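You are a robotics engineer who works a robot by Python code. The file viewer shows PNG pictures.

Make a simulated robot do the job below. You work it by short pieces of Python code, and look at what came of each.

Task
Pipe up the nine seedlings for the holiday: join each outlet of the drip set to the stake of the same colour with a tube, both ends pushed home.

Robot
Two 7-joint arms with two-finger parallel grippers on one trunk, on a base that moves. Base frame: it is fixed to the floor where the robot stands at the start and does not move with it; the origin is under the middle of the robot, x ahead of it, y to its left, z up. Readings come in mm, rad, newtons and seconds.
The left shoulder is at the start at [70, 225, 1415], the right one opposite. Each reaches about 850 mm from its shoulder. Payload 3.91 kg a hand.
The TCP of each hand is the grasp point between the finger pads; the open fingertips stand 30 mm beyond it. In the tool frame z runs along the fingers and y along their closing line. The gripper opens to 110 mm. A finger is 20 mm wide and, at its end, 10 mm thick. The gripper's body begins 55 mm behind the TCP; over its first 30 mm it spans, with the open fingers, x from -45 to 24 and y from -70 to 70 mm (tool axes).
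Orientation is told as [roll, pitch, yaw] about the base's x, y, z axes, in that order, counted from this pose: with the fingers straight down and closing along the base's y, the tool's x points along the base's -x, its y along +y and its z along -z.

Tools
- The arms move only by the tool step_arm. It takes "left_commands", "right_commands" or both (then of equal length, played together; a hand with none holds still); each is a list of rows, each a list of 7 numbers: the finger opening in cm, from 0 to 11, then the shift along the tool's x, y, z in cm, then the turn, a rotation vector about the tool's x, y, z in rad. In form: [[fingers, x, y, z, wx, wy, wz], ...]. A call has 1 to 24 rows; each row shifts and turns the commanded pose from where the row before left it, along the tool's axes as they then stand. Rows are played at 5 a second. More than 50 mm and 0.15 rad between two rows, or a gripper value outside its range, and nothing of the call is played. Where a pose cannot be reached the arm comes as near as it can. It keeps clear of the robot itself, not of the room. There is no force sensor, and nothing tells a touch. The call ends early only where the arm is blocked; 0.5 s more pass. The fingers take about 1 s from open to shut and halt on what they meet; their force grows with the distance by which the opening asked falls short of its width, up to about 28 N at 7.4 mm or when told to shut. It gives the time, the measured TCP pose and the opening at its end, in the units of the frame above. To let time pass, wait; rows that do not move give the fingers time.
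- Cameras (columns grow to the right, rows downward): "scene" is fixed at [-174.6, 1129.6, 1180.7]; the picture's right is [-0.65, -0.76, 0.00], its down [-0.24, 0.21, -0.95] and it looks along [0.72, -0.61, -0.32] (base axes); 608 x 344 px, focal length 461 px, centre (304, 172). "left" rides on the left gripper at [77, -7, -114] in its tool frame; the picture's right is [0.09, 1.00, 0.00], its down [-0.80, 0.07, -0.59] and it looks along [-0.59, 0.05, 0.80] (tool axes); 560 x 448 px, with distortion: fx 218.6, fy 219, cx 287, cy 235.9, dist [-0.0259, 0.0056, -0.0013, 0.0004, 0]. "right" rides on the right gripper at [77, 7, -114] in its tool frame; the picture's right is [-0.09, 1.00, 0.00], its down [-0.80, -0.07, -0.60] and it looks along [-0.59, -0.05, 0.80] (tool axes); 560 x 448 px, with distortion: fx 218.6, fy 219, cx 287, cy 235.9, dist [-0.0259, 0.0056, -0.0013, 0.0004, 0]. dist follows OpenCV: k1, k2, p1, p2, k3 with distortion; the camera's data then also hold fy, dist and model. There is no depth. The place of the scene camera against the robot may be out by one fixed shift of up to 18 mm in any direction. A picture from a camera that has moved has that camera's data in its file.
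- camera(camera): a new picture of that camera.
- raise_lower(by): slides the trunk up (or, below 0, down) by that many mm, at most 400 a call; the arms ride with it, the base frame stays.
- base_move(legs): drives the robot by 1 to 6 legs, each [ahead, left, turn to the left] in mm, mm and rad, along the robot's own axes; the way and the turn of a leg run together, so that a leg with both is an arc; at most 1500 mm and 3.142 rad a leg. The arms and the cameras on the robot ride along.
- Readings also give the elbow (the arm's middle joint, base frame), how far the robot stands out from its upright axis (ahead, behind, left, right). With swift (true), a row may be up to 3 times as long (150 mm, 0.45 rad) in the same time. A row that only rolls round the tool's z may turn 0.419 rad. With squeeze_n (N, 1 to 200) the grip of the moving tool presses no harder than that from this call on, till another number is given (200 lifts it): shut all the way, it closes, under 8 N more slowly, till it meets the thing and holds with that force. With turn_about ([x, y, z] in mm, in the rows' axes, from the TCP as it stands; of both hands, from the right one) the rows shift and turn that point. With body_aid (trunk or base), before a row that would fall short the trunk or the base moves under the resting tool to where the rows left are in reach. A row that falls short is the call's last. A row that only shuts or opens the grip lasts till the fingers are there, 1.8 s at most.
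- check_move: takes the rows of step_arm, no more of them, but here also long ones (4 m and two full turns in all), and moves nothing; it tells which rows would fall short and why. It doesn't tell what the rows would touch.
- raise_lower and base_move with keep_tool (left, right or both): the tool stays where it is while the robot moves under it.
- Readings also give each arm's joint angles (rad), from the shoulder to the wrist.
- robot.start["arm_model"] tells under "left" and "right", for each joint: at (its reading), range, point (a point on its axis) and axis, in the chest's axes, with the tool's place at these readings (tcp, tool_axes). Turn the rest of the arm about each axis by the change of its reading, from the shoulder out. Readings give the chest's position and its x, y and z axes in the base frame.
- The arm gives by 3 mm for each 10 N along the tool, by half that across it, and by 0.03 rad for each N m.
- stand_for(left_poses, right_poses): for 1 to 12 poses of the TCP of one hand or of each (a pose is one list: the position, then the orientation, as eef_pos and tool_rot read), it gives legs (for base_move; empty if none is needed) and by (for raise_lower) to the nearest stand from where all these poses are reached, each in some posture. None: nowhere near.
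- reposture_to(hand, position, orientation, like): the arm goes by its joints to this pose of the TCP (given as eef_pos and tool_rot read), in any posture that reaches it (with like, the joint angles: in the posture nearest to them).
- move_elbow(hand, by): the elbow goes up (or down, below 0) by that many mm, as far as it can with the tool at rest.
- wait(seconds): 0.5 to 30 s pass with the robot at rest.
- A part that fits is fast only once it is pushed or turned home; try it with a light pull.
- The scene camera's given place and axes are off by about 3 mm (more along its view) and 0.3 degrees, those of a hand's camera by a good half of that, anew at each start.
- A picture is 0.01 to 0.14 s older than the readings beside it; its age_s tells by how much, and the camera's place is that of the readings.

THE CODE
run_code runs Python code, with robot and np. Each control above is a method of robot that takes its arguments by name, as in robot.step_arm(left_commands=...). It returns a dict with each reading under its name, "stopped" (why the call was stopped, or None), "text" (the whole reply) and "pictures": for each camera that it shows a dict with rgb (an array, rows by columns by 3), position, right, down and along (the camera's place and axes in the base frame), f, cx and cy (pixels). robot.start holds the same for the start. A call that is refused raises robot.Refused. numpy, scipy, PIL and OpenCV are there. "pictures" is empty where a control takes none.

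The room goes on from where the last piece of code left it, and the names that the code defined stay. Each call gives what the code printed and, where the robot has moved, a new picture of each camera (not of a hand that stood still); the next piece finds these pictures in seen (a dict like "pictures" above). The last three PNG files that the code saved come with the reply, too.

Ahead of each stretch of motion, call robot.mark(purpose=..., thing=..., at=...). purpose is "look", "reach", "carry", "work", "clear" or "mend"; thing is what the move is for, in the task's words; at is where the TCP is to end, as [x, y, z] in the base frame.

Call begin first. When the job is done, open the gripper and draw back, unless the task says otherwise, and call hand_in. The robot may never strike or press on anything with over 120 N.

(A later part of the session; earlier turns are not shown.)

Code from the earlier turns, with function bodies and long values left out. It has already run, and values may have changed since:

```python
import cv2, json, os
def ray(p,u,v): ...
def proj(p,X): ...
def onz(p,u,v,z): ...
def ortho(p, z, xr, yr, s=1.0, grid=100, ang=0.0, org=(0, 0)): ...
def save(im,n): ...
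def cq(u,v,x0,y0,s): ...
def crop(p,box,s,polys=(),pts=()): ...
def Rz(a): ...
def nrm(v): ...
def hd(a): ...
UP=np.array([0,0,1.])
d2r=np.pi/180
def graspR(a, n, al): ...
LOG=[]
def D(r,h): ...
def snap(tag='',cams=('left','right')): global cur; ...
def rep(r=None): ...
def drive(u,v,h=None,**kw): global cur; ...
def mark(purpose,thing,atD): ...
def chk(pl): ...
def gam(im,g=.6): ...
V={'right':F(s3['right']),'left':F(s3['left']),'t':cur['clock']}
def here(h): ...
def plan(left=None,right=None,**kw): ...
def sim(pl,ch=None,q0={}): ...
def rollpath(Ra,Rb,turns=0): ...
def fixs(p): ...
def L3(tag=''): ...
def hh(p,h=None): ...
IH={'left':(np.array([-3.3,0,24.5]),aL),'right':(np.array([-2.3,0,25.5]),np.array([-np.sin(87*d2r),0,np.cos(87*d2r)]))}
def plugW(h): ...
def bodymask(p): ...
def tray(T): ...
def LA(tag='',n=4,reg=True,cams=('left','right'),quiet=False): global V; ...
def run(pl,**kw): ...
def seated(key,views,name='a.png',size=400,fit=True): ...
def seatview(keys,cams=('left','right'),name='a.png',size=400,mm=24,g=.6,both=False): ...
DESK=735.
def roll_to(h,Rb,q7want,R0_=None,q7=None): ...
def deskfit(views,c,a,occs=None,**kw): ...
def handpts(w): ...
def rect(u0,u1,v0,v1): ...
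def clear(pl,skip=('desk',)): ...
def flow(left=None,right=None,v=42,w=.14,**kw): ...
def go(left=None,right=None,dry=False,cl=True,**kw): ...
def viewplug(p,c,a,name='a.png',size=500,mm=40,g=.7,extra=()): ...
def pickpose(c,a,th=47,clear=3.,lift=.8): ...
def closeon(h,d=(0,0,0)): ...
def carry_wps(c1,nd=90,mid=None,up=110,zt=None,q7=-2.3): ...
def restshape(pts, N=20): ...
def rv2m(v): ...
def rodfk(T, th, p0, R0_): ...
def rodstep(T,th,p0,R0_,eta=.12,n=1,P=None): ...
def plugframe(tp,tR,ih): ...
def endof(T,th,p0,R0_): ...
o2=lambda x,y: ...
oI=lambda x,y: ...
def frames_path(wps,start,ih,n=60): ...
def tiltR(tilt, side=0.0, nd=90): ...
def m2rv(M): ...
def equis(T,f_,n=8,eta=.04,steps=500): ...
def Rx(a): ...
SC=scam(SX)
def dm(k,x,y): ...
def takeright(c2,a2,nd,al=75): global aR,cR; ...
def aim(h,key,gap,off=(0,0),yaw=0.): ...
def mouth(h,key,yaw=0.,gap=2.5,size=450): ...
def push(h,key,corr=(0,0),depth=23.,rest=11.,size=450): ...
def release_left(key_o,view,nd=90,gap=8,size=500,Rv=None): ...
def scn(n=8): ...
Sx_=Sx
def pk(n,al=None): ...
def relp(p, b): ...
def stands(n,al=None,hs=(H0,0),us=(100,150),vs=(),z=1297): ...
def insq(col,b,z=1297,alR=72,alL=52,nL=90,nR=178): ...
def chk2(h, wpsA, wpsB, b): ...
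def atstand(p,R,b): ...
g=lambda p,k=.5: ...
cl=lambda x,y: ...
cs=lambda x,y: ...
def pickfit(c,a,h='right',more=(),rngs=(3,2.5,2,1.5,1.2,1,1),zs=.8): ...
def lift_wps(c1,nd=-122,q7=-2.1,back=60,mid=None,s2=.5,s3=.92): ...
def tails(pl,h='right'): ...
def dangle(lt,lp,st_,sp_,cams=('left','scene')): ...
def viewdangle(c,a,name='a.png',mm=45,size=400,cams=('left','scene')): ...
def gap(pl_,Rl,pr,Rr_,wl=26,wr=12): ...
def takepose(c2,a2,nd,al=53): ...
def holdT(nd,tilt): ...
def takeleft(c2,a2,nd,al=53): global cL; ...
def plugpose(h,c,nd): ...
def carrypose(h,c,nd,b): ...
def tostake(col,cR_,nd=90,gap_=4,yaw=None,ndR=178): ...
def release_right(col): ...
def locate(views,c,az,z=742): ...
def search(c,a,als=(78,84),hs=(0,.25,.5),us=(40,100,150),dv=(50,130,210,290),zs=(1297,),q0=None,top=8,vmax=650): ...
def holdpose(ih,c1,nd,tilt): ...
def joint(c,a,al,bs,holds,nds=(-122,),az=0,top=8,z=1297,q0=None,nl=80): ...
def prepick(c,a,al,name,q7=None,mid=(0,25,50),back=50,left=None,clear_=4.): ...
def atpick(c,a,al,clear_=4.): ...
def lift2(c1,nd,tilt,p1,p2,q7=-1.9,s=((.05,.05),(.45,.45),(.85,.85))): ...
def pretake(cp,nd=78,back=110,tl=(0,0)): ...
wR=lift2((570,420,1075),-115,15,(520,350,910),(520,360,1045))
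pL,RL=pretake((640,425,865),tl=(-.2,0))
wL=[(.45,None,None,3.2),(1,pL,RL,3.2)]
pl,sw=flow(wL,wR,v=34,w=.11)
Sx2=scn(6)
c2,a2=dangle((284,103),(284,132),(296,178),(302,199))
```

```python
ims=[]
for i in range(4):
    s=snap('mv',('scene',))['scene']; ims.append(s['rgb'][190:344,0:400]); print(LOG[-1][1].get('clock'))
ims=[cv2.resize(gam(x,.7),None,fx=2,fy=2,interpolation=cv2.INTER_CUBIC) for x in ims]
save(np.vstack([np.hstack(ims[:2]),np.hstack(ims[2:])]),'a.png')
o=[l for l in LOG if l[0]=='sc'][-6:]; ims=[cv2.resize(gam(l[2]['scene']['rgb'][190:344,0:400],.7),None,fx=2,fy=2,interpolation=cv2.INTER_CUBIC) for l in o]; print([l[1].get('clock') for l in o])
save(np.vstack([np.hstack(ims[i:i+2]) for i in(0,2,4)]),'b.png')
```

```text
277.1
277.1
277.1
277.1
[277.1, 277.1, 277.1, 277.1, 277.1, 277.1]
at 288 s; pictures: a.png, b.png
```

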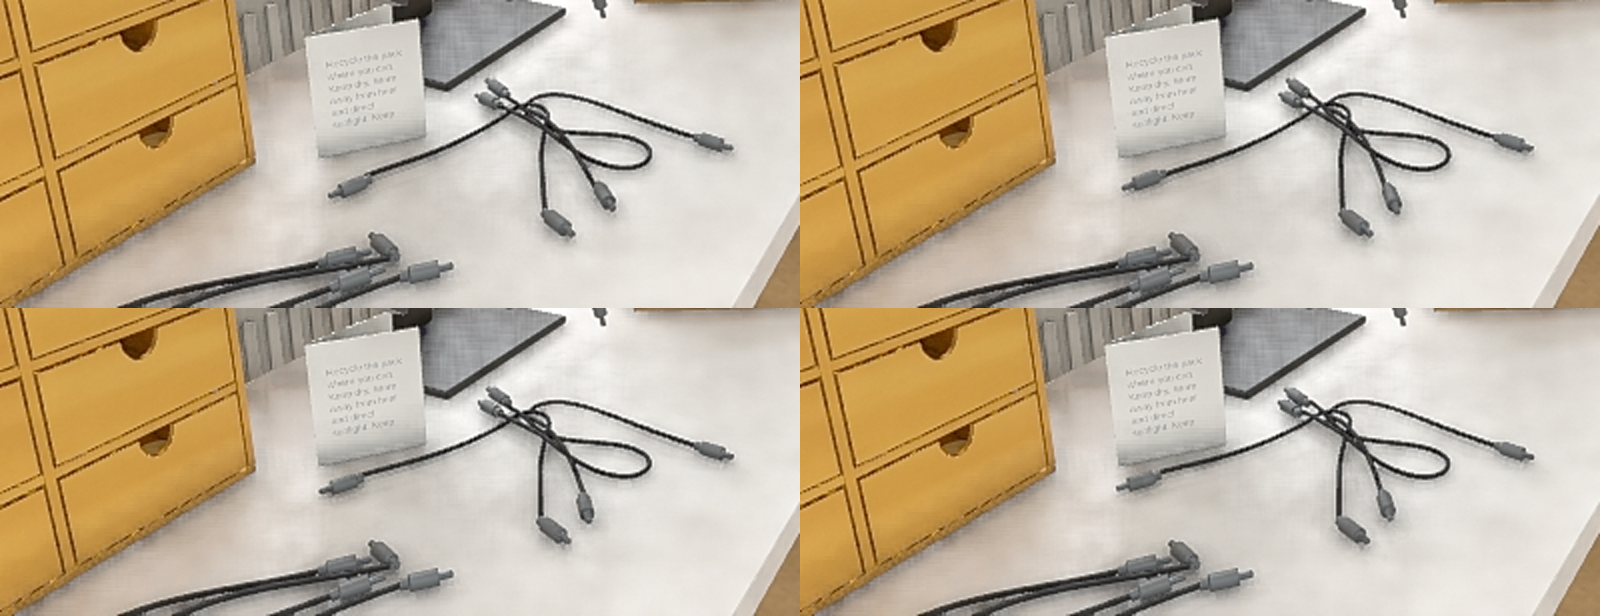

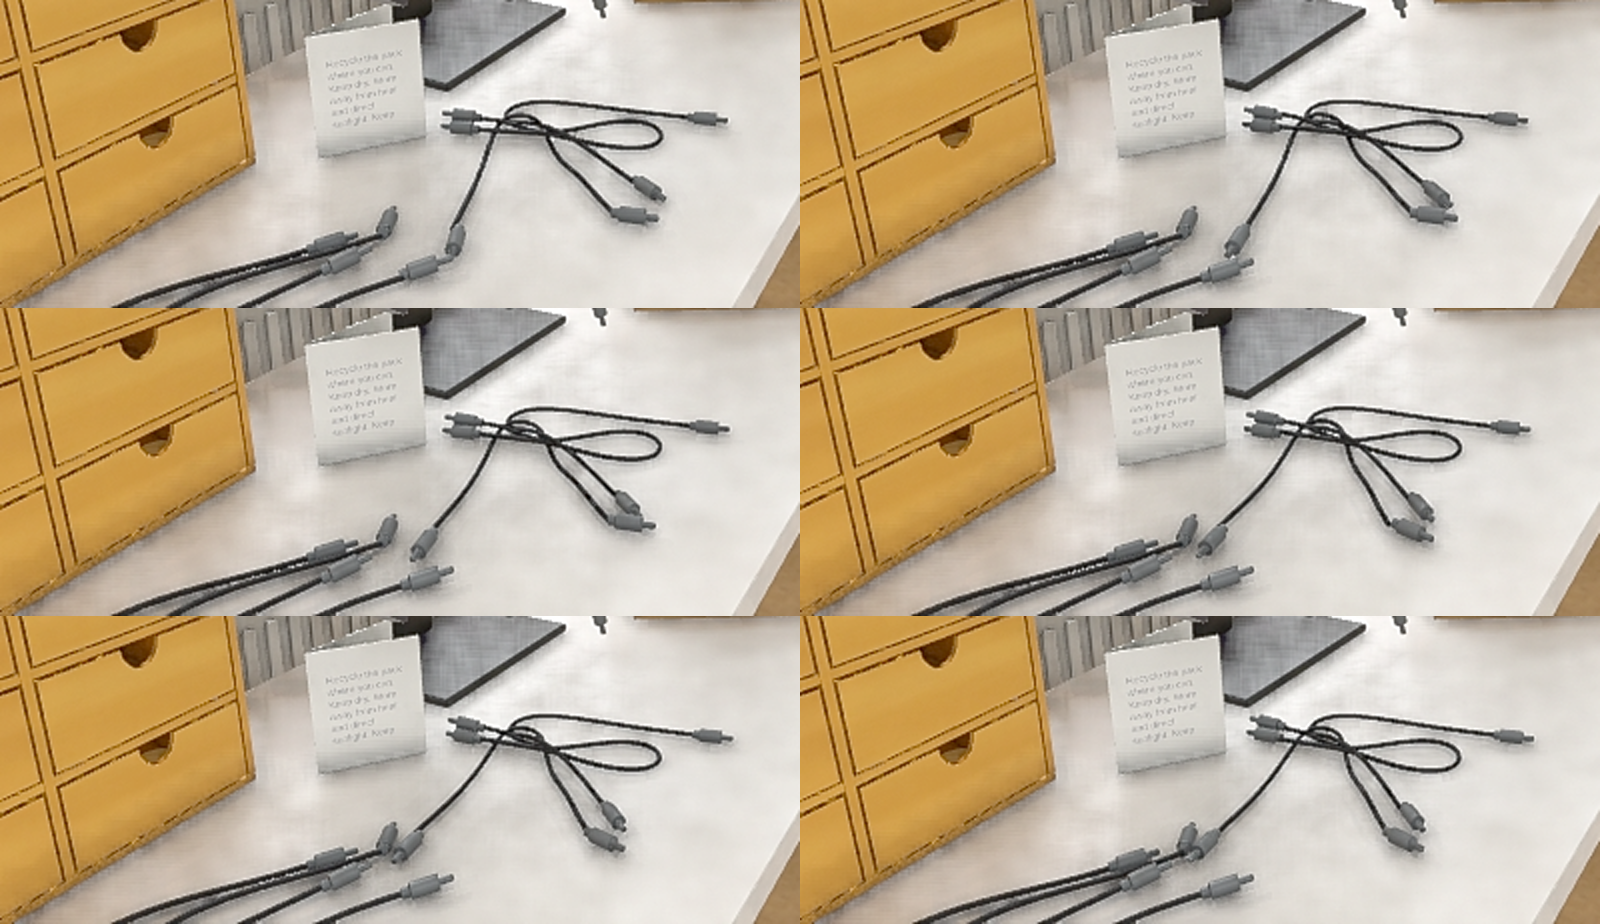

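```python
ims=[]
for i in range(4):
    s=snap('mv',('scene',))['scene']; ims.append(s['rgb'][190:344,0:400])
    if i<3: cur=robot.wait(seconds=.5); print(cur['clock'])
ims=[cv2.resize(gam(x,.7),None,fx=2,fy=2,interpolation=cv2.INTER_CUBIC) for x in ims]
save(np.vstack([np.hstack(ims[:2]),np.hstack(ims[2:])]),'a.png')
save(ortho(g(fixs(s),.55),739,(440,900),(250,800),2,100),'b.png')
```

```text
292.4
293.3
294.2
at 295 s; pictures: scene, a.png, b.png
```

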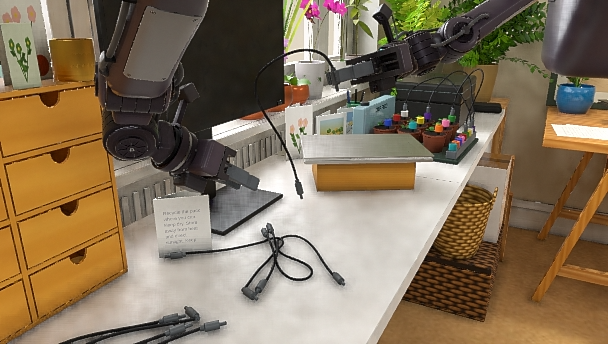

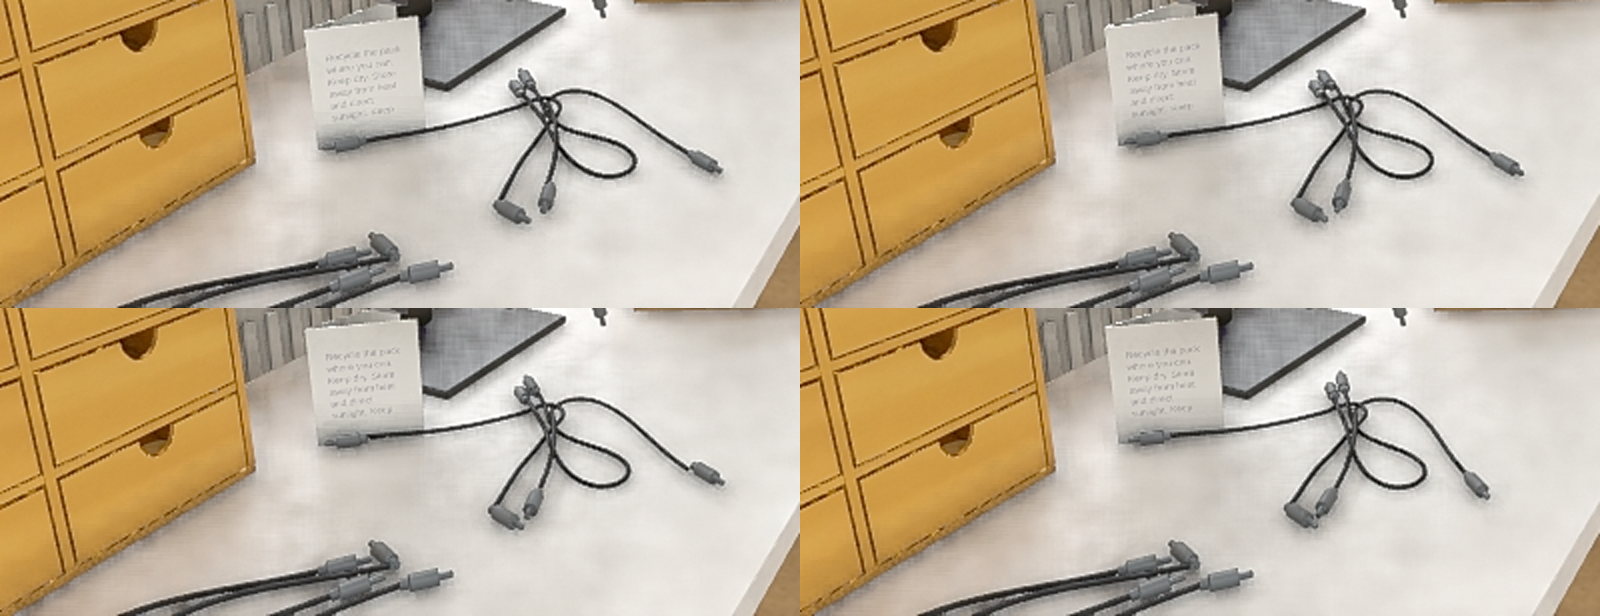

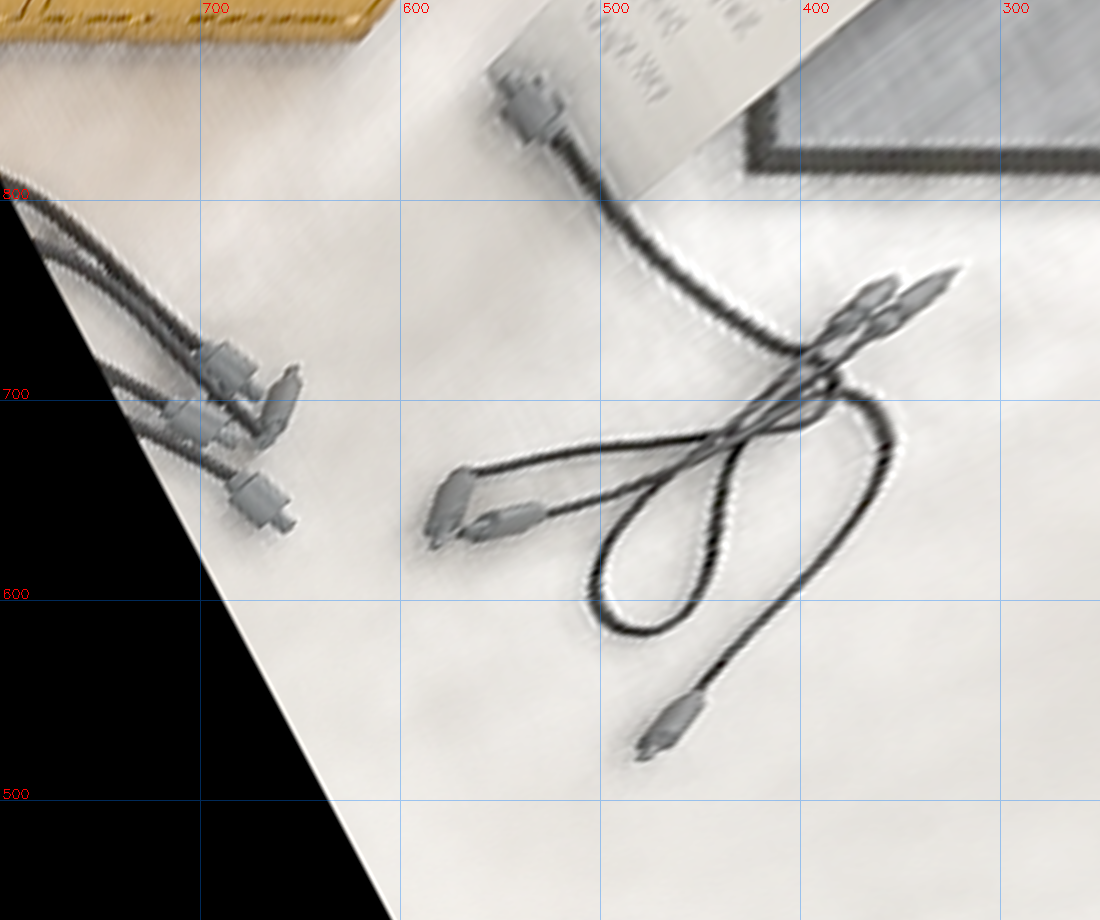

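```python
def plugs(img):
    gr=img.astype(float).mean(2); m=(gr<170).astype(np.uint8); m[:200]=0
    m=cv2.morphologyEx(m,cv2.MORPH_OPEN,cv2.getStructuringElement(cv2.MORPH_ELLIPSE,(5,5))); n,lab,st,cen=cv2.connectedComponentsWithStats(m)
    return [onz(SC,*cen[i],741)[:2] for i in range(1,n) if 22<=st[i,4]<=400 and gr[lab==i].mean()>70]
def nearest(img,pred,tol):
    P=plugs(img)
    if not P: return None
    c=min(P,key=lambda x:np.linalg.norm(x-pred)); return c if np.linalg.norm(c-pred)<tol else None
def nozaz(img,c,default):
    u0,v0=proj(SC,[*c,741]).astype(int); yy,xx=np.nonzero(img.mean(2)<70); k=(abs(xx-u0)<40)&(abs(yy-v0)<30)
    X=np.array([onz(SC,x,y,738)[:2] for x,y in zip(xx[k],yy[k])]).reshape(-1,2); d=np.linalg.norm(X-c,axis=1); X=X[(d>18)&(d<42)]
    if len(X)<5: return default
    t=c-X.mean(0); a=np.degrees(np.arctan2(t[1],t[0])); return a if abs((a-default+180)%360-180)<40 else default
def rot2(v,deg): return (Rz(deg*d2r)@[v[0],v[1],0])[:2]
def topgrasp(c,az,lean=10,low=2.2):
    R=graspR(hd(az*d2r),UP,(90+lean)*d2r); z=DESK+low-min((R@np.array([x,0,30]))[2] for x in(-9.6,9.6))
    p=np.array([c[0],c[1],741.])-R@np.array([0,0,25.]); p[2]=z; return p,R
c_old=nearest(s['rgb'],np.array([535,465.]),25); print('old',c_old)
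s1=snap('mv',('scene',))['scene']; c1=nearest(s1['rgb'],np.array([555,515.]),75); print('now',c1,np.round(plugs(s1['rgb'])).tolist())
if c_old is not None and c1 is not None:
    vel=(c1-c_old)/4.7; az=nozaz(s1['rgb'],c1,115)-14; cp=c1+rot2(vel,-18)*4.2; print('vel',vel,'az',az,'pred',cp)
    tpR,tRR=D(cur,'right'); mark('mend','tube creeping on the desk',[*cp,765])
    for lean in(10,28):
        p,R=topgrasp(cp,az,lean)
        pl=plan(left=[(.25,None,None,5),(1,p+[0,0,45],R,7)],right=[(1,np.array([480,130,1110.]),tRR,0)],v=45,w=.14,ramp=1)
        r=chk(pl)
        if 'every row' in r['text']: break
    if 'every row' in r['text']:
        run(pl); s2=snap('mv',('scene',))['scene']; c2_=nearest(s2['rgb'],c1+rot2(vel,-14)*3.2,40); print('seen',c2_)
        if c2_ is not None: cp=c2_+(c2_-c1)/3.4*1.6
        p,R=topgrasp(cp,az,lean); pl=plan(left=[(.6,p+[0,0,14],R,6.5),(1,p,R,6)],v=24,ramp=1); pl[0]['left_commands'].append([0.]*7); run(pl)
        w=cur['left_gripper_width']; print('width',w,cur['clock'])
        if w>3:
            RL=graspR(-UP,hd(90*d2r),45*d2r); f,ro=rollpath(R,RL)
            go([(.25,np.array([p[0]-15,p[1]+20,860.]),f(.1),0),(1,np.array([545,640,1070.]),RL,0)],None,v=34,w=.1,cl=False)
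L3('mend1'); rep()
```

```text
old [535.7 470.3]
now [580.6 511.1] [[612.0, 122.0], [615.0, 466.0], [643.0, 510.0], [581.0, 511.0], [608.0, 517.0]]
vel [9.5 8.7] az 139.57382375948566 pred [630.  533.4]
rows 13 | every row is in reach
off left [-3.4 -0.8 -1.5] 0.006
seen [617.2 518.7]
width 0.0 304.5
left [631.1 525.2 770.9] z [ 0.13 -0.11 -0.98] w 0.0 q [1.211, 0.147, -1.983, 1.14, -0.833, -0.188, -1.309] el [ 477.4  773.2 1186. ]
right [ 482.3  128.8 1111.9] z [ 0.39  0.91 -0.12] w 11.7 q [1.119, 2.025, -1.798, 1.92, 0.215, 1.241, -1.742] el [ 114.4    7.7 1345.5]
base [136.527, 506.275, 0.028] chest z 1296.8 stopped None t 304.5
at 305 s; pictures: scene, right, left
```

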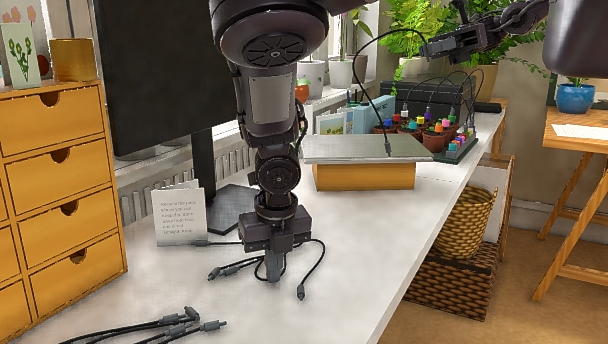

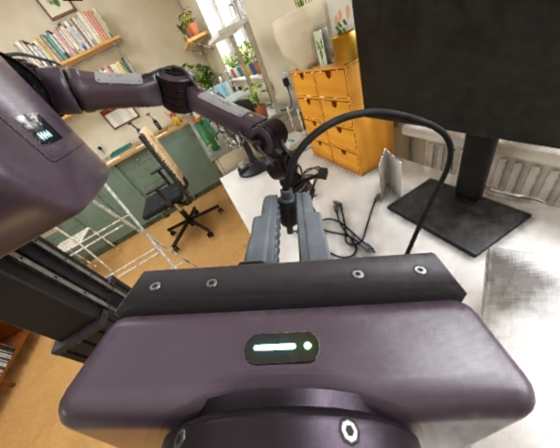

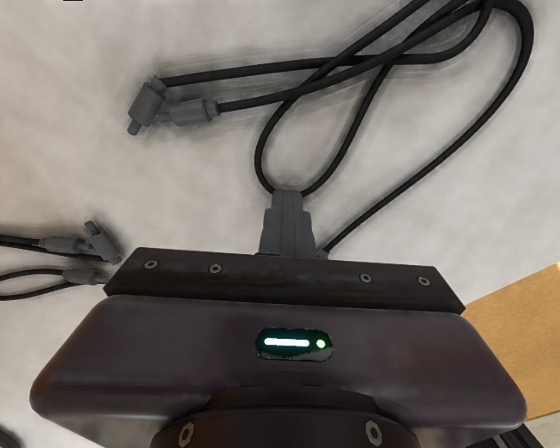

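```python
Lm=V['left']; cS=onz(SC,301,292,741); t1=onz(Lm,328,250,739); t0=onz(Lm,390,198,738); az=np.degrees(np.arctan2(*(t1-t0)[1::-1])); print(cS,t1,az)
cp=(cS[:2]+t1[:2]+18*hd(az*d2r)[:2])/2+[6,18]; az-=8
tp,tR=here('left'); p,R=topgrasp(cp,az,6); mark('mend','tube creeping on the desk',p)
run(plan(left=[(.35,tp+[0,0,32],tR,1.5),(1,p+[0,0,42],R,5)],v=34,ramp=1))
def plugsH(p,k=9,thr=135):
    gr=p['rgb'].astype(float).mean(2); m=(gr<thr).astype(np.uint8)
    for H in hh(p)+[bodymask(p)]:
        cv2.fillPoly(m,[H.astype(np.int32)],0); cv2.polylines(m,[H.astype(np.int32)],True,0,9)
    m=cv2.morphologyEx(m,cv2.MORPH_OPEN,cv2.getStructuringElement(cv2.MORPH_ELLIPSE,(k,k))); n,lab,st,cen=cv2.connectedComponentsWithStats(m)
    return [(onz(p,*cen[i],741)[:2],st[i,4],gr[lab==i].mean()) for i in range(1,n) if 60<=st[i,4]<=1500]
L3('mend2'); tm2=cur['clock']; print(tm2,[(np.round(c).tolist(),a,round(g_)) for c,a,g_ in plugsH(V['left'])])
save(np.hstack([ortho(g(V['left'],.55),739,(470,860),(280,700),2,100),ortho(g(V['scene'],.55),739,(470,860),(280,700),2,100)]),'a.png')
```

```text
[572.2 535.1 741. ] [580.3 517.9 739. ] 99.66791362447445
308.6 [([22.0, 896.0], np.int32(66), 56), ([-90.0, 1045.0], np.int32(860), 38)]
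at 310 s; pictures: scene, left, a.png
```

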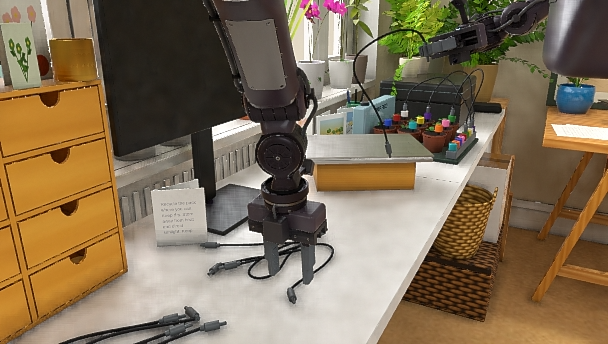

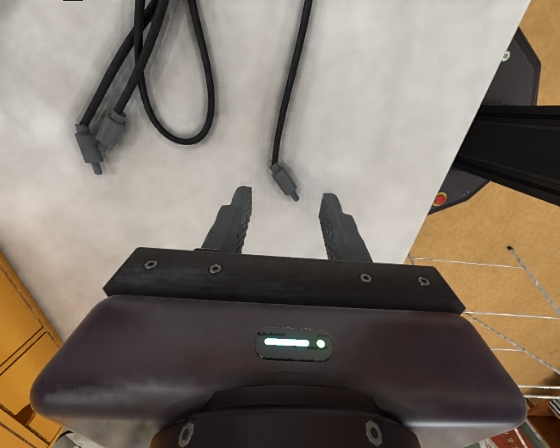

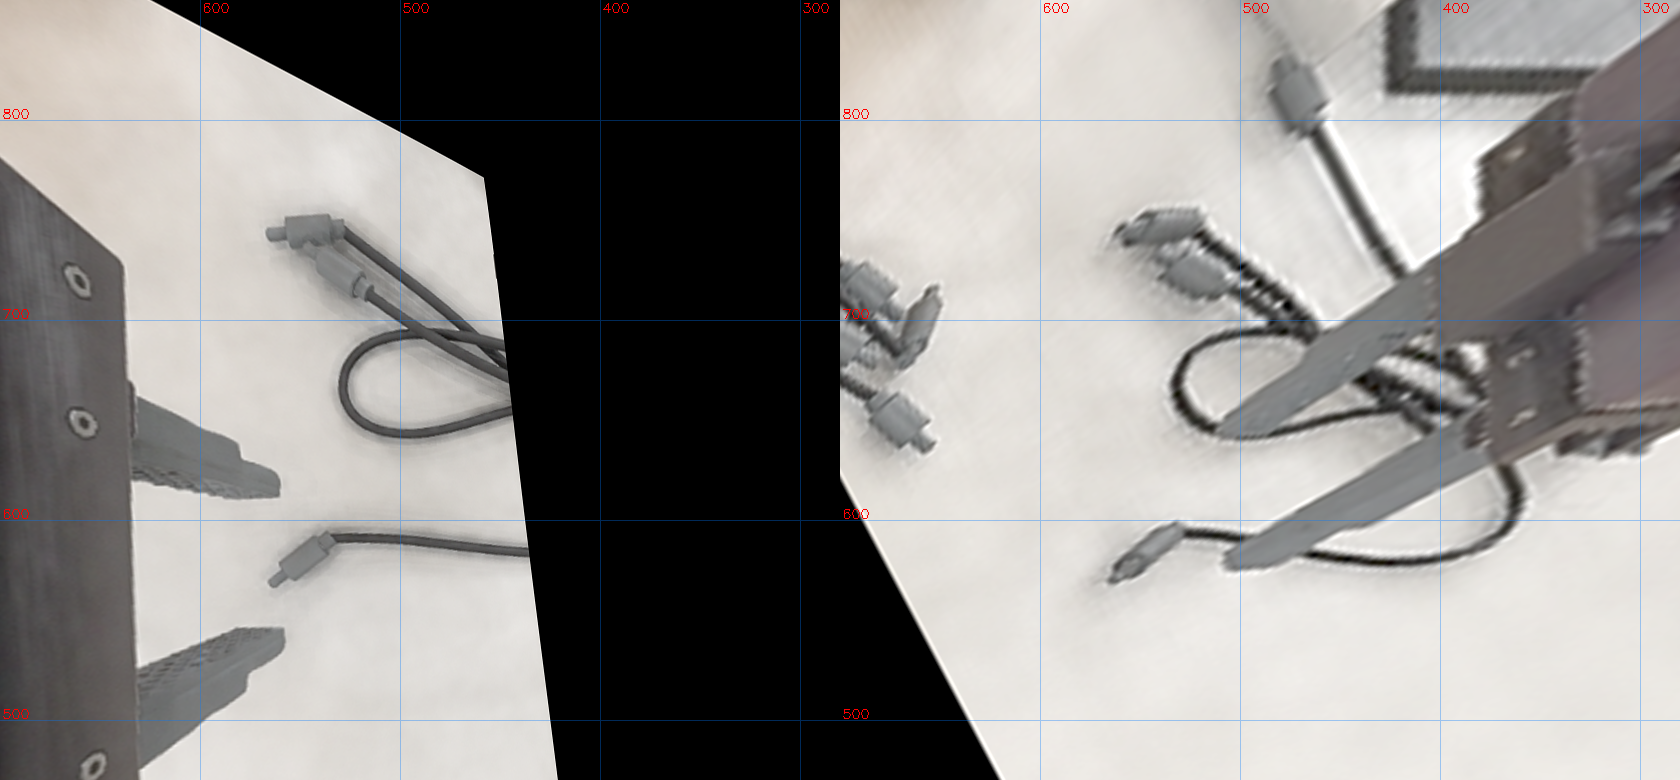

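```python
LA('mend3',n=1,reg=False,cams=('left',)); pL_=V['left']; gr=pL_['rgb'].astype(float).mean(2); m=np.zeros(gr.shape,np.uint8); m[120:235,200:317]=gr[120:235,200:317]<135; m[183:,:255]=0
dt=cv2.distanceTransform(m,cv2.DIST_L2,5); yy,xx=np.nonzero(dt>=.8*dt.max()); c=onz(pL_,xx.mean(),yy.mean(),741)[:2]; print(dt.max(),c)
if dt.max()<5 or np.linalg.norm(c-[592,556])>28: c=np.array([592,556.])
c=c+(c-[583,547])*.35
p,R=topgrasp(c,108,6,low=1.8); pl=plan(left=[(.6,p+[0,0,14],R,4.6),(1,p,R,4.2)],v=22,ramp=1); pl[0]['left_commands'].append([0.]*7); run(pl)
w=cur['left_gripper_width']; print('width',w,cur['clock'])
if w>3:
    RL=graspR(-UP,hd(90*d2r),45*d2r); f,ro=rollpath(R,RL); mark('mend','tube creeping on the desk',[545,640,1070])
    go([(.3,np.array([p[0]-25,p[1]+30,870.]),f(.1),0),(1,np.array([545,640,1070.]),RL,0)],None,v=30,w=.1,cl=False)
L3('mend4'); rep()
```

```text
10.790699 [595.9 552.5]
width 7.1 316.1
rows 14 | every row is in reach
off left [-2.5  2.5  0.5] 0.005
left [ 542.5  642.5 1070.5] z [ 0.   -0.71 -0.71] w 7.1 q [1.721, 1.211, -1.869, 2.114, -0.764, 0.443, -2.14] el [ 312.1 1014.6 1310.4]
right [ 482.1  129.3 1112.1] z [ 0.39  0.91 -0.12] w 11.7 q [1.122, 2.018, -1.805, 1.911, 0.216, 1.244, -1.74] el [ 117.2    3.9 1343.9]
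base [136.527, 506.275, 0.028] chest z 1300.7 stopped None t 319.7
at 321 s; pictures: scene, left
```

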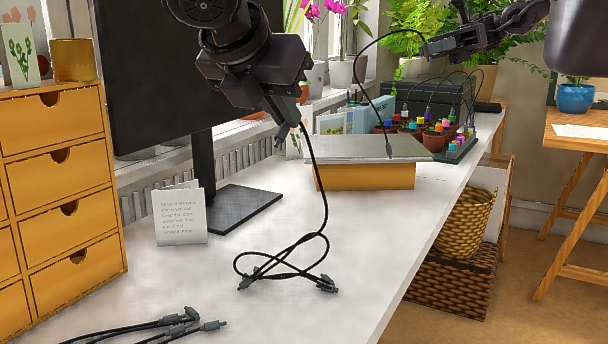

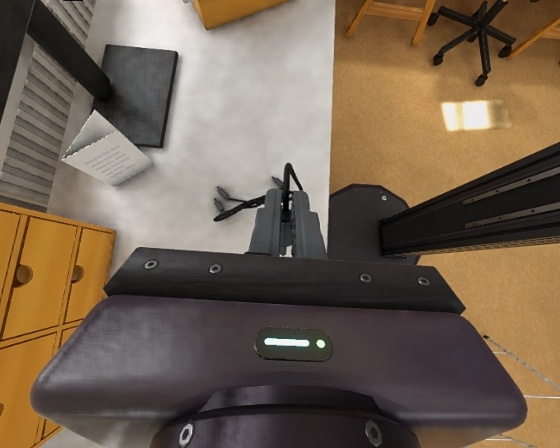

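```python
old4=dict(V); L3('mend5')
save(np.hstack([crop(g(old4['scene'],.6),(220,200,350,305),6),crop(g(V['scene'],.6),(220,200,350,305),6)]),'a.png')
save(np.hstack([crop(g(V['left'],.55),(200,150,330,240),6),crop(g(V['right'],.55),(250,150,380,240),6)]),'b.png')
save(V['right']['rgb'],'c.png')
```

```text
at 321 s; pictures: a.png, b.png, c.png
```

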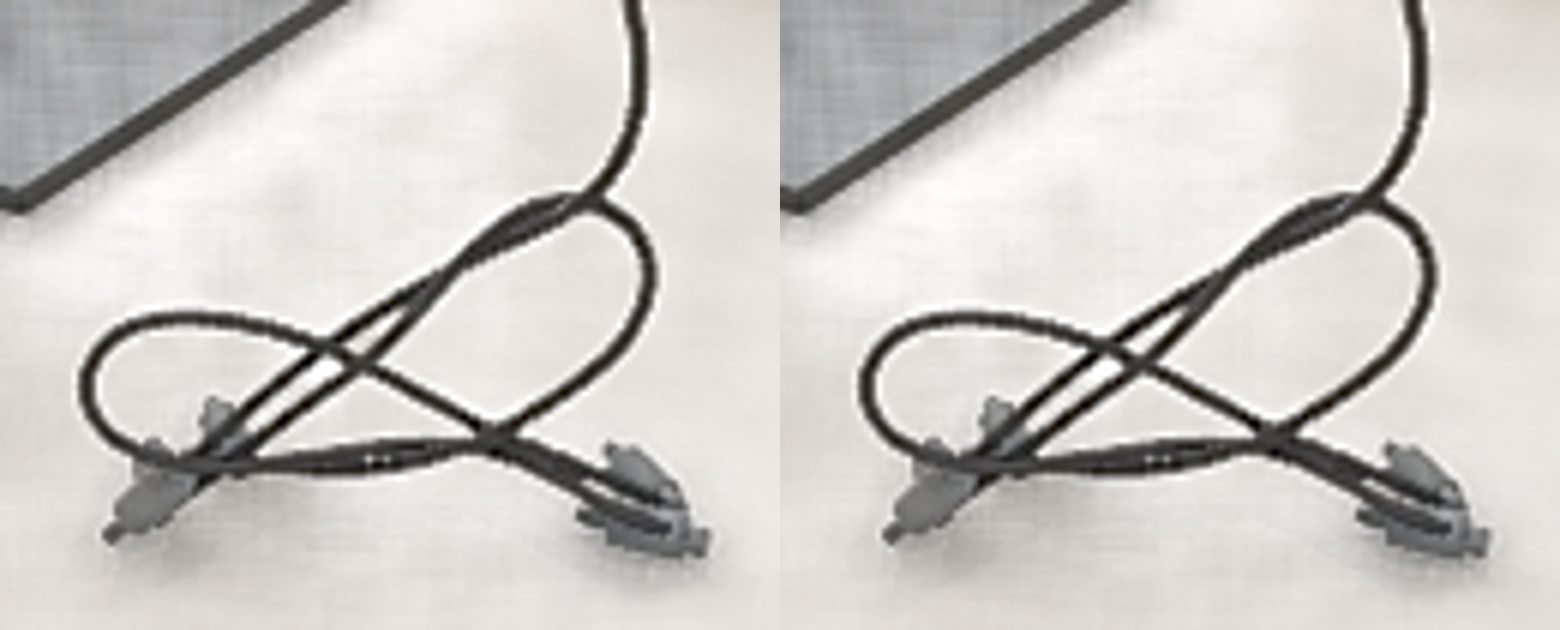

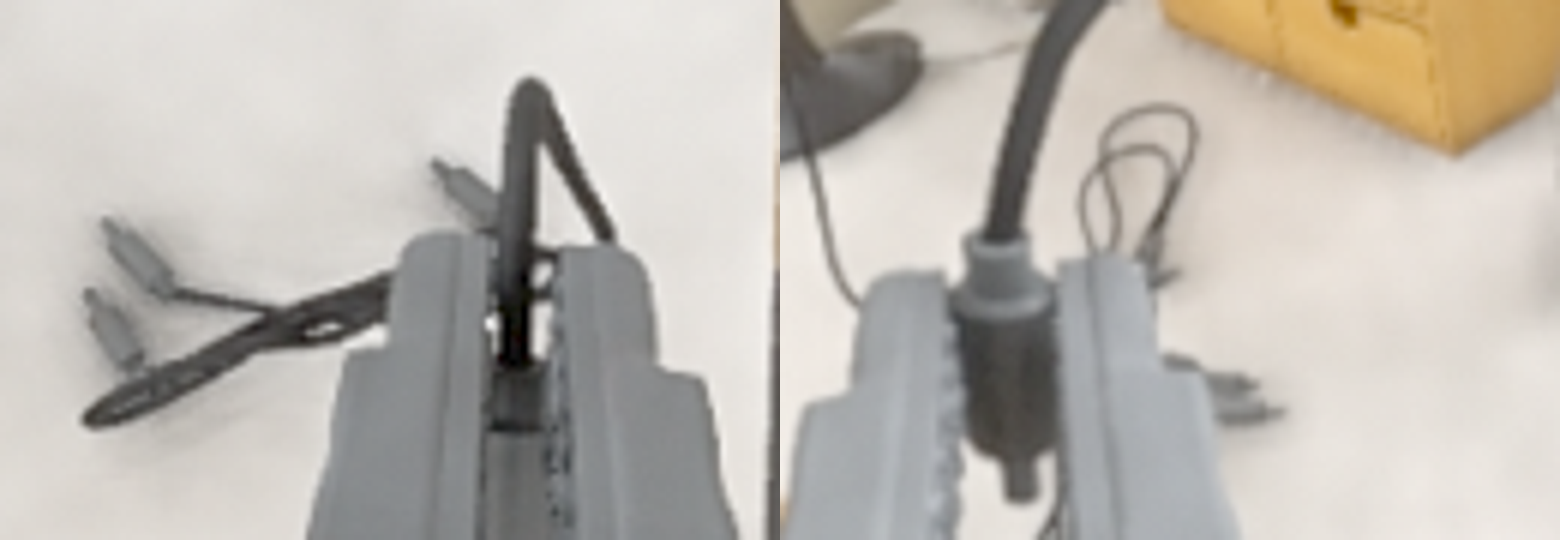

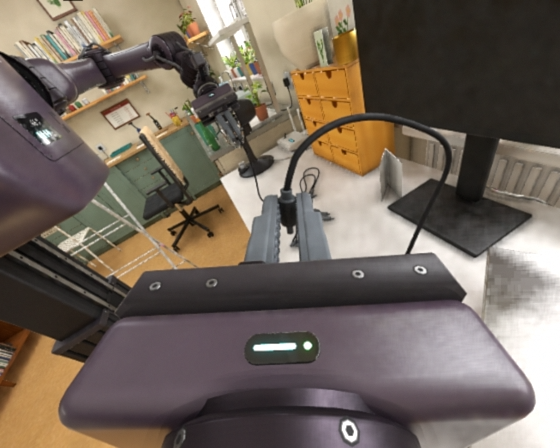

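```python
tp,tR=here('left'); p=np.array([585,610,1215.]); mark('mend','tube snagged in the heap',p)
go([(1,p,tR,0)],None,v=18); L3('mend6'); rep()
save(crop(g(V['scene'],.6),(200,150,380,320),6),'a.png')
```

```text
left clearance {}
rows 11 | every row is in reach
left [ 585.3  608.7 1214.7] z [ 0.01 -0.71 -0.71] w 7.1 q [2.009, 1.031, -1.742, 1.977, -0.894, 0.674, -1.873] el [ 348.3  990.4 1364.7]
right [ 481.9  129.  1112.1] z [ 0.39  0.91 -0.12] w 11.7 q [1.122, 2.025, -1.796, 1.916, 0.213, 1.246, -1.737] el [ 114.     7.4 1340.3]
base [136.527, 506.275, 0.028] chest z 1296.5 stopped None t 323.2
at 324 s; pictures: scene, left, a.png
```

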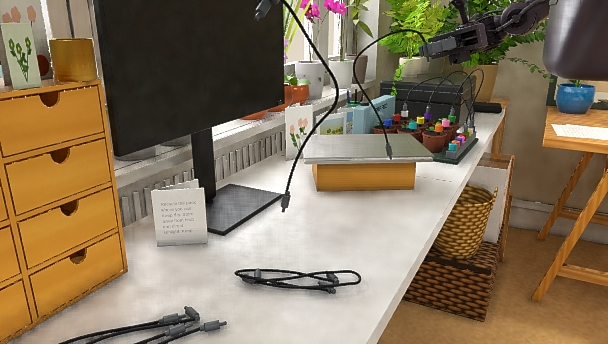

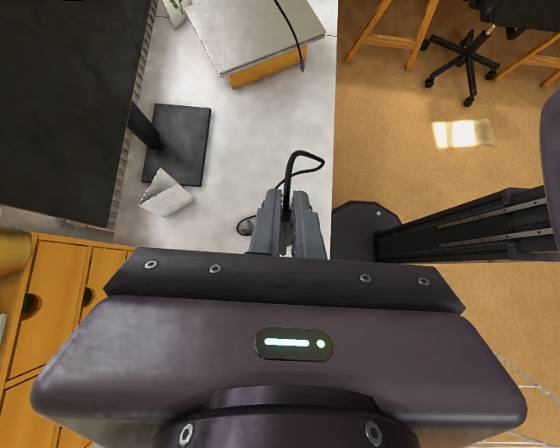

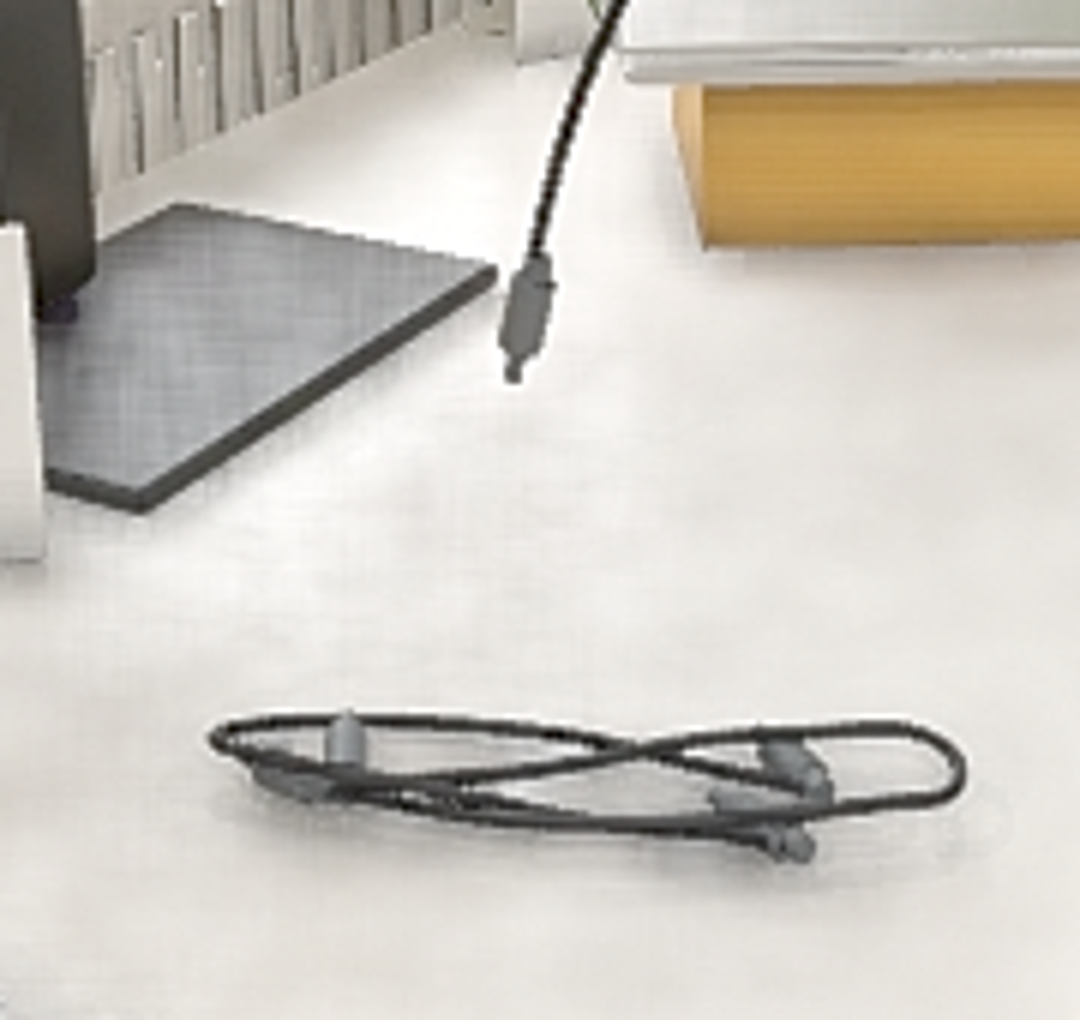

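```python
old6=dict(V); L3('mend7')
save(np.hstack([ortho(g(x,.55),741,(430,760),(350,680),2.4,50) for x in(old6['scene'],V['scene'])]),'a.png')
```

```text
at 327 s; pictures: a.png
```

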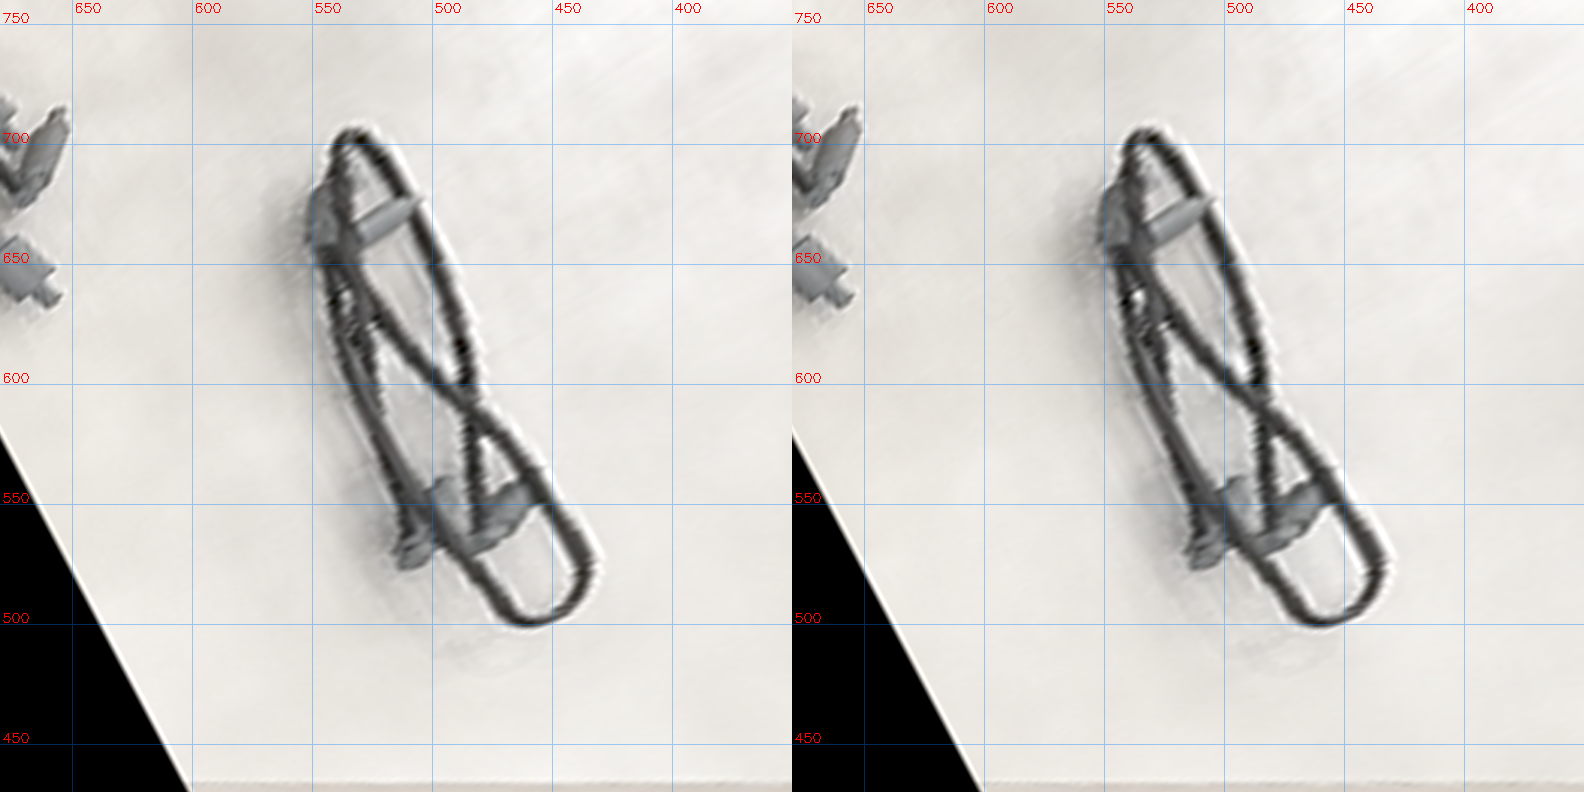

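```python
o,d_=ray(V['scene'],286,202); tp,tR=here('left')
for v in (540,570,600,630): print(o+d_*(v-o[1])/d_[1])
save(np.hstack([crop(g(Sx_,.8),(140,170,230,280),7),crop(g(V['scene'],.8),(140,170,230,280),7)]),'a.png')
bF=(136,280,.028)
pF,RF=topgrasp((545,180),-128,4,low=4); p1,R1=atstand(tp,tR,bF); f,ro=rollpath(R1,RF); print(p1,ro)
wF=[(.3,np.array([680,375,1110.]),f(.15,.45),0),(.6,np.array([635,300,940.]),f(.65,.8),0),(.88,pF+[15,20,45],RF,0),(1,pF,RF,0)]
wb=[(t,relp(p,bF)[0],relp(p,bF)[1]@R,g_) for t,p,R,g_ in wF]; pl=plan(left=wb,v=30,w=.11); chk(pl); sim(pl)
```

```text
[595.9 540.  898.5]
[578.5 570.  913. ]
[561.1 600.  927.5]
[543.6 630.  942. ]
[ 585.   382.7 1214.5] -2.45865992375746
rows 29 | every row is in reach
left 0 e0.000 [ 2.01  1.03 -1.75  1.97 -0.9   0.68 -1.88] [ 349.  984. 1367.]
left 4 e0.000 [ 1.94  0.92 -1.76  1.8  -0.93  0.68 -1.66] [ 379.  964. 1367.]
left 8 e0.000 [ 1.85  0.78 -1.77  1.62 -0.97  0.64 -1.34] [ 413.  936. 1357.]
left 12 e0.000 [ 1.72  0.73 -1.74  1.55 -0.96  0.52 -0.97] [ 430.  924. 1330.]
left 16 e0.000 [ 1.61  0.61 -1.75  1.58 -0.99  0.27 -0.54] [ 452.  896. 1304.]
left 20 e0.000 [ 1.49  0.35 -1.79  1.47 -1.09  0.04 -0.07] [ 484.  827. 1271.]
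left 24 e0.000 [ 1.33  0.   -1.84  1.25 -1.2  -0.17  0.43] [ 490.  723. 1222.]
left 28 e0.000 [ 1.13 -0.29 -1.96  0.87 -1.15 -0.23  0.52] [ 454.  636. 1170.]
left 29 e0.000 [ 1.1  -0.31 -1.97  0.83 -1.13 -0.22  0.51] [ 449.  630. 1165.]
at 327 s; pictures: scene, a.png
```

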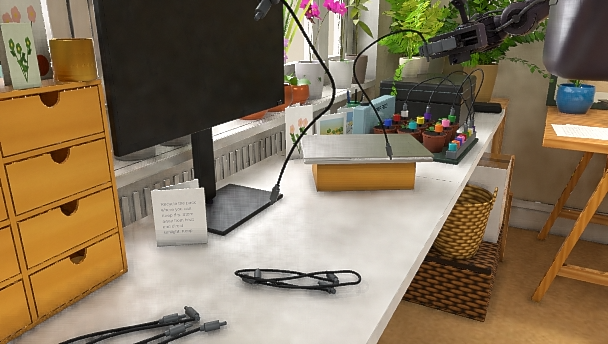

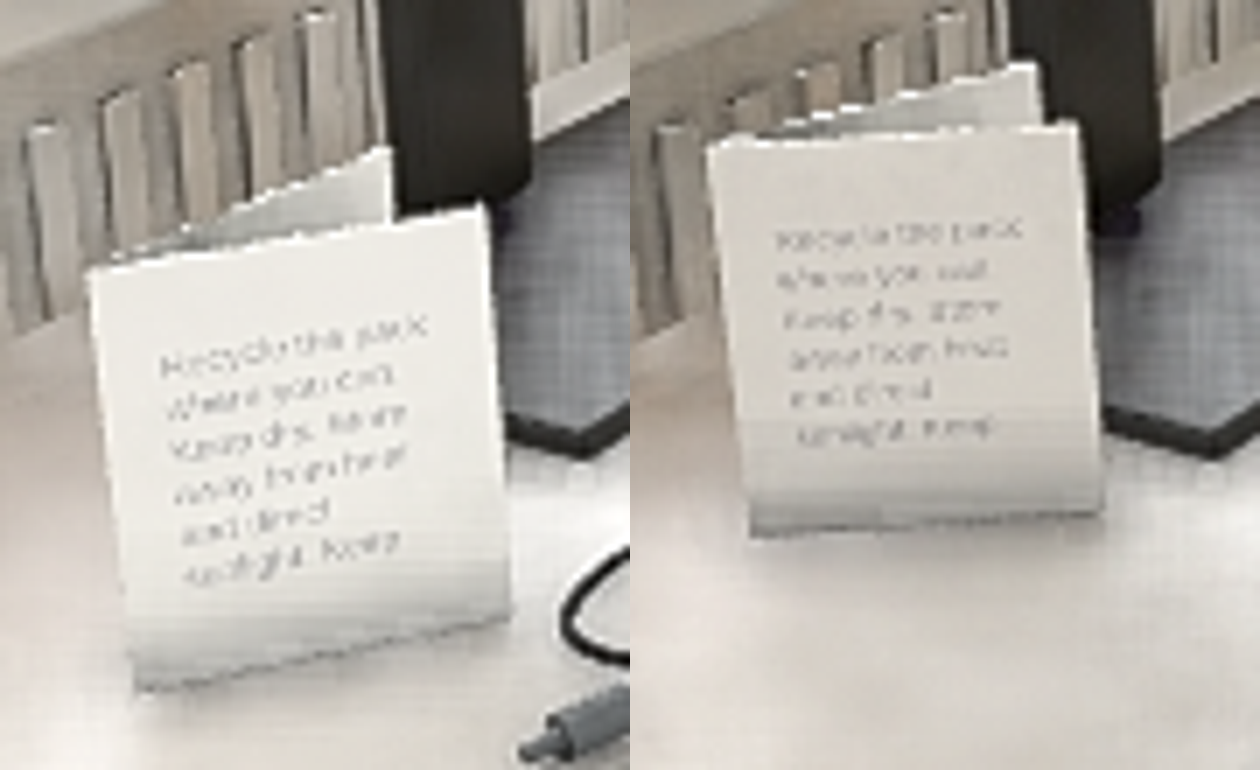

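```python
CARD0=[onz(SC,*cq(x,y,140,170,7),735) for x,y in((135,692),(510,620))]; CARD1=[onz(SC,*cq(x-630,y,140,170,7),735) for x,y in((752,535),(1103,517))]; print(CARD0,CARD1)
bF=(136,255,.028); mark('mend','freed tube, laid aside',pF); drive(*bF)
tp,tR=here('left'); f,ro=rollpath(tR,RF)
wF=[(.3,np.array([670,365,1100.]),f(.15,.45),0),(.6,np.array([630,295,935.]),f(.65,.8),0),(.9,pF+[12,16,40],RF,0),(1,pF+[0,0,10],RF,0)]
go(wF,None,v=30,w=.11); L3('layF'); rep()
```

```text
[array([840.8, 582.1, 735. ]), array([778.2, 506.7, 735. ])] [array([906.5, 520. , 735. ]), array([825. , 464.4, 735. ])]
left clearance {}
rows 23 | every row is in reach
left [542.5 179.7 778.8] z [ 0.05  0.05 -1.  ] w 7.1 q [1.138, -0.185, -1.932, 1.019, -1.148, -0.286, 0.545] el [ 463.9  419.2 1170.7]
right [ 481.7 -124.  1110.7] z [ 0.39  0.91 -0.12] w 11.7 q [1.101, 2.021, -1.791, 1.922, 0.234, 1.239, -1.731] el [ 118.8 -249.3 1347.2]
base [135.297, 257.591, 0.028] chest z 1298.5 stopped None t 334.8
at 336 s; pictures: scene, right, left
```

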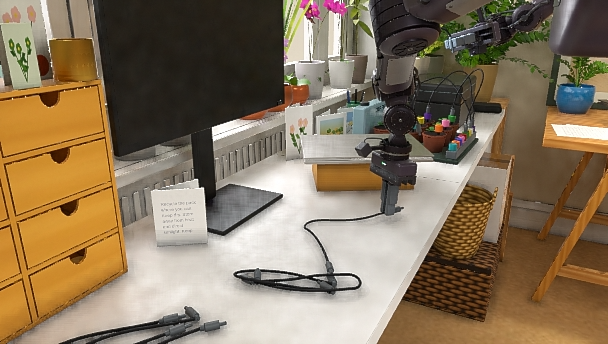

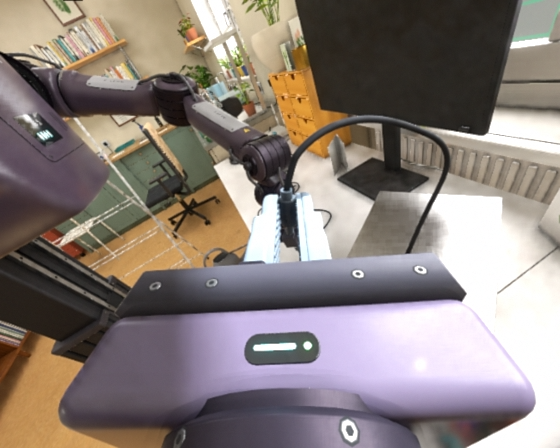

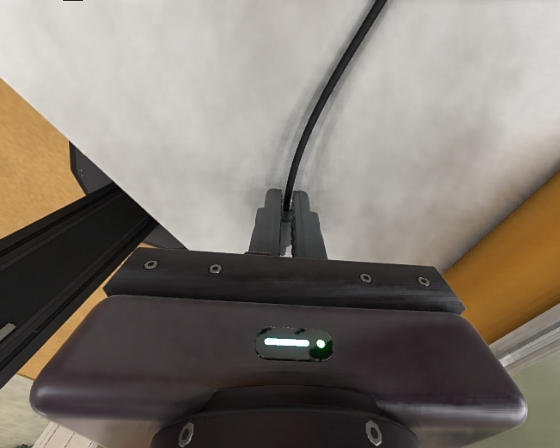

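```python
V['scene']=scn(2); save(crop(g(V['scene'],.6),(220,190,420,305),7),'a.png'); save(ortho(g(V['scene'],.55),741,(430,760),(100,600),2.4,50),'b.png')
```

```text
at 340 s; pictures: a.png, b.png
```

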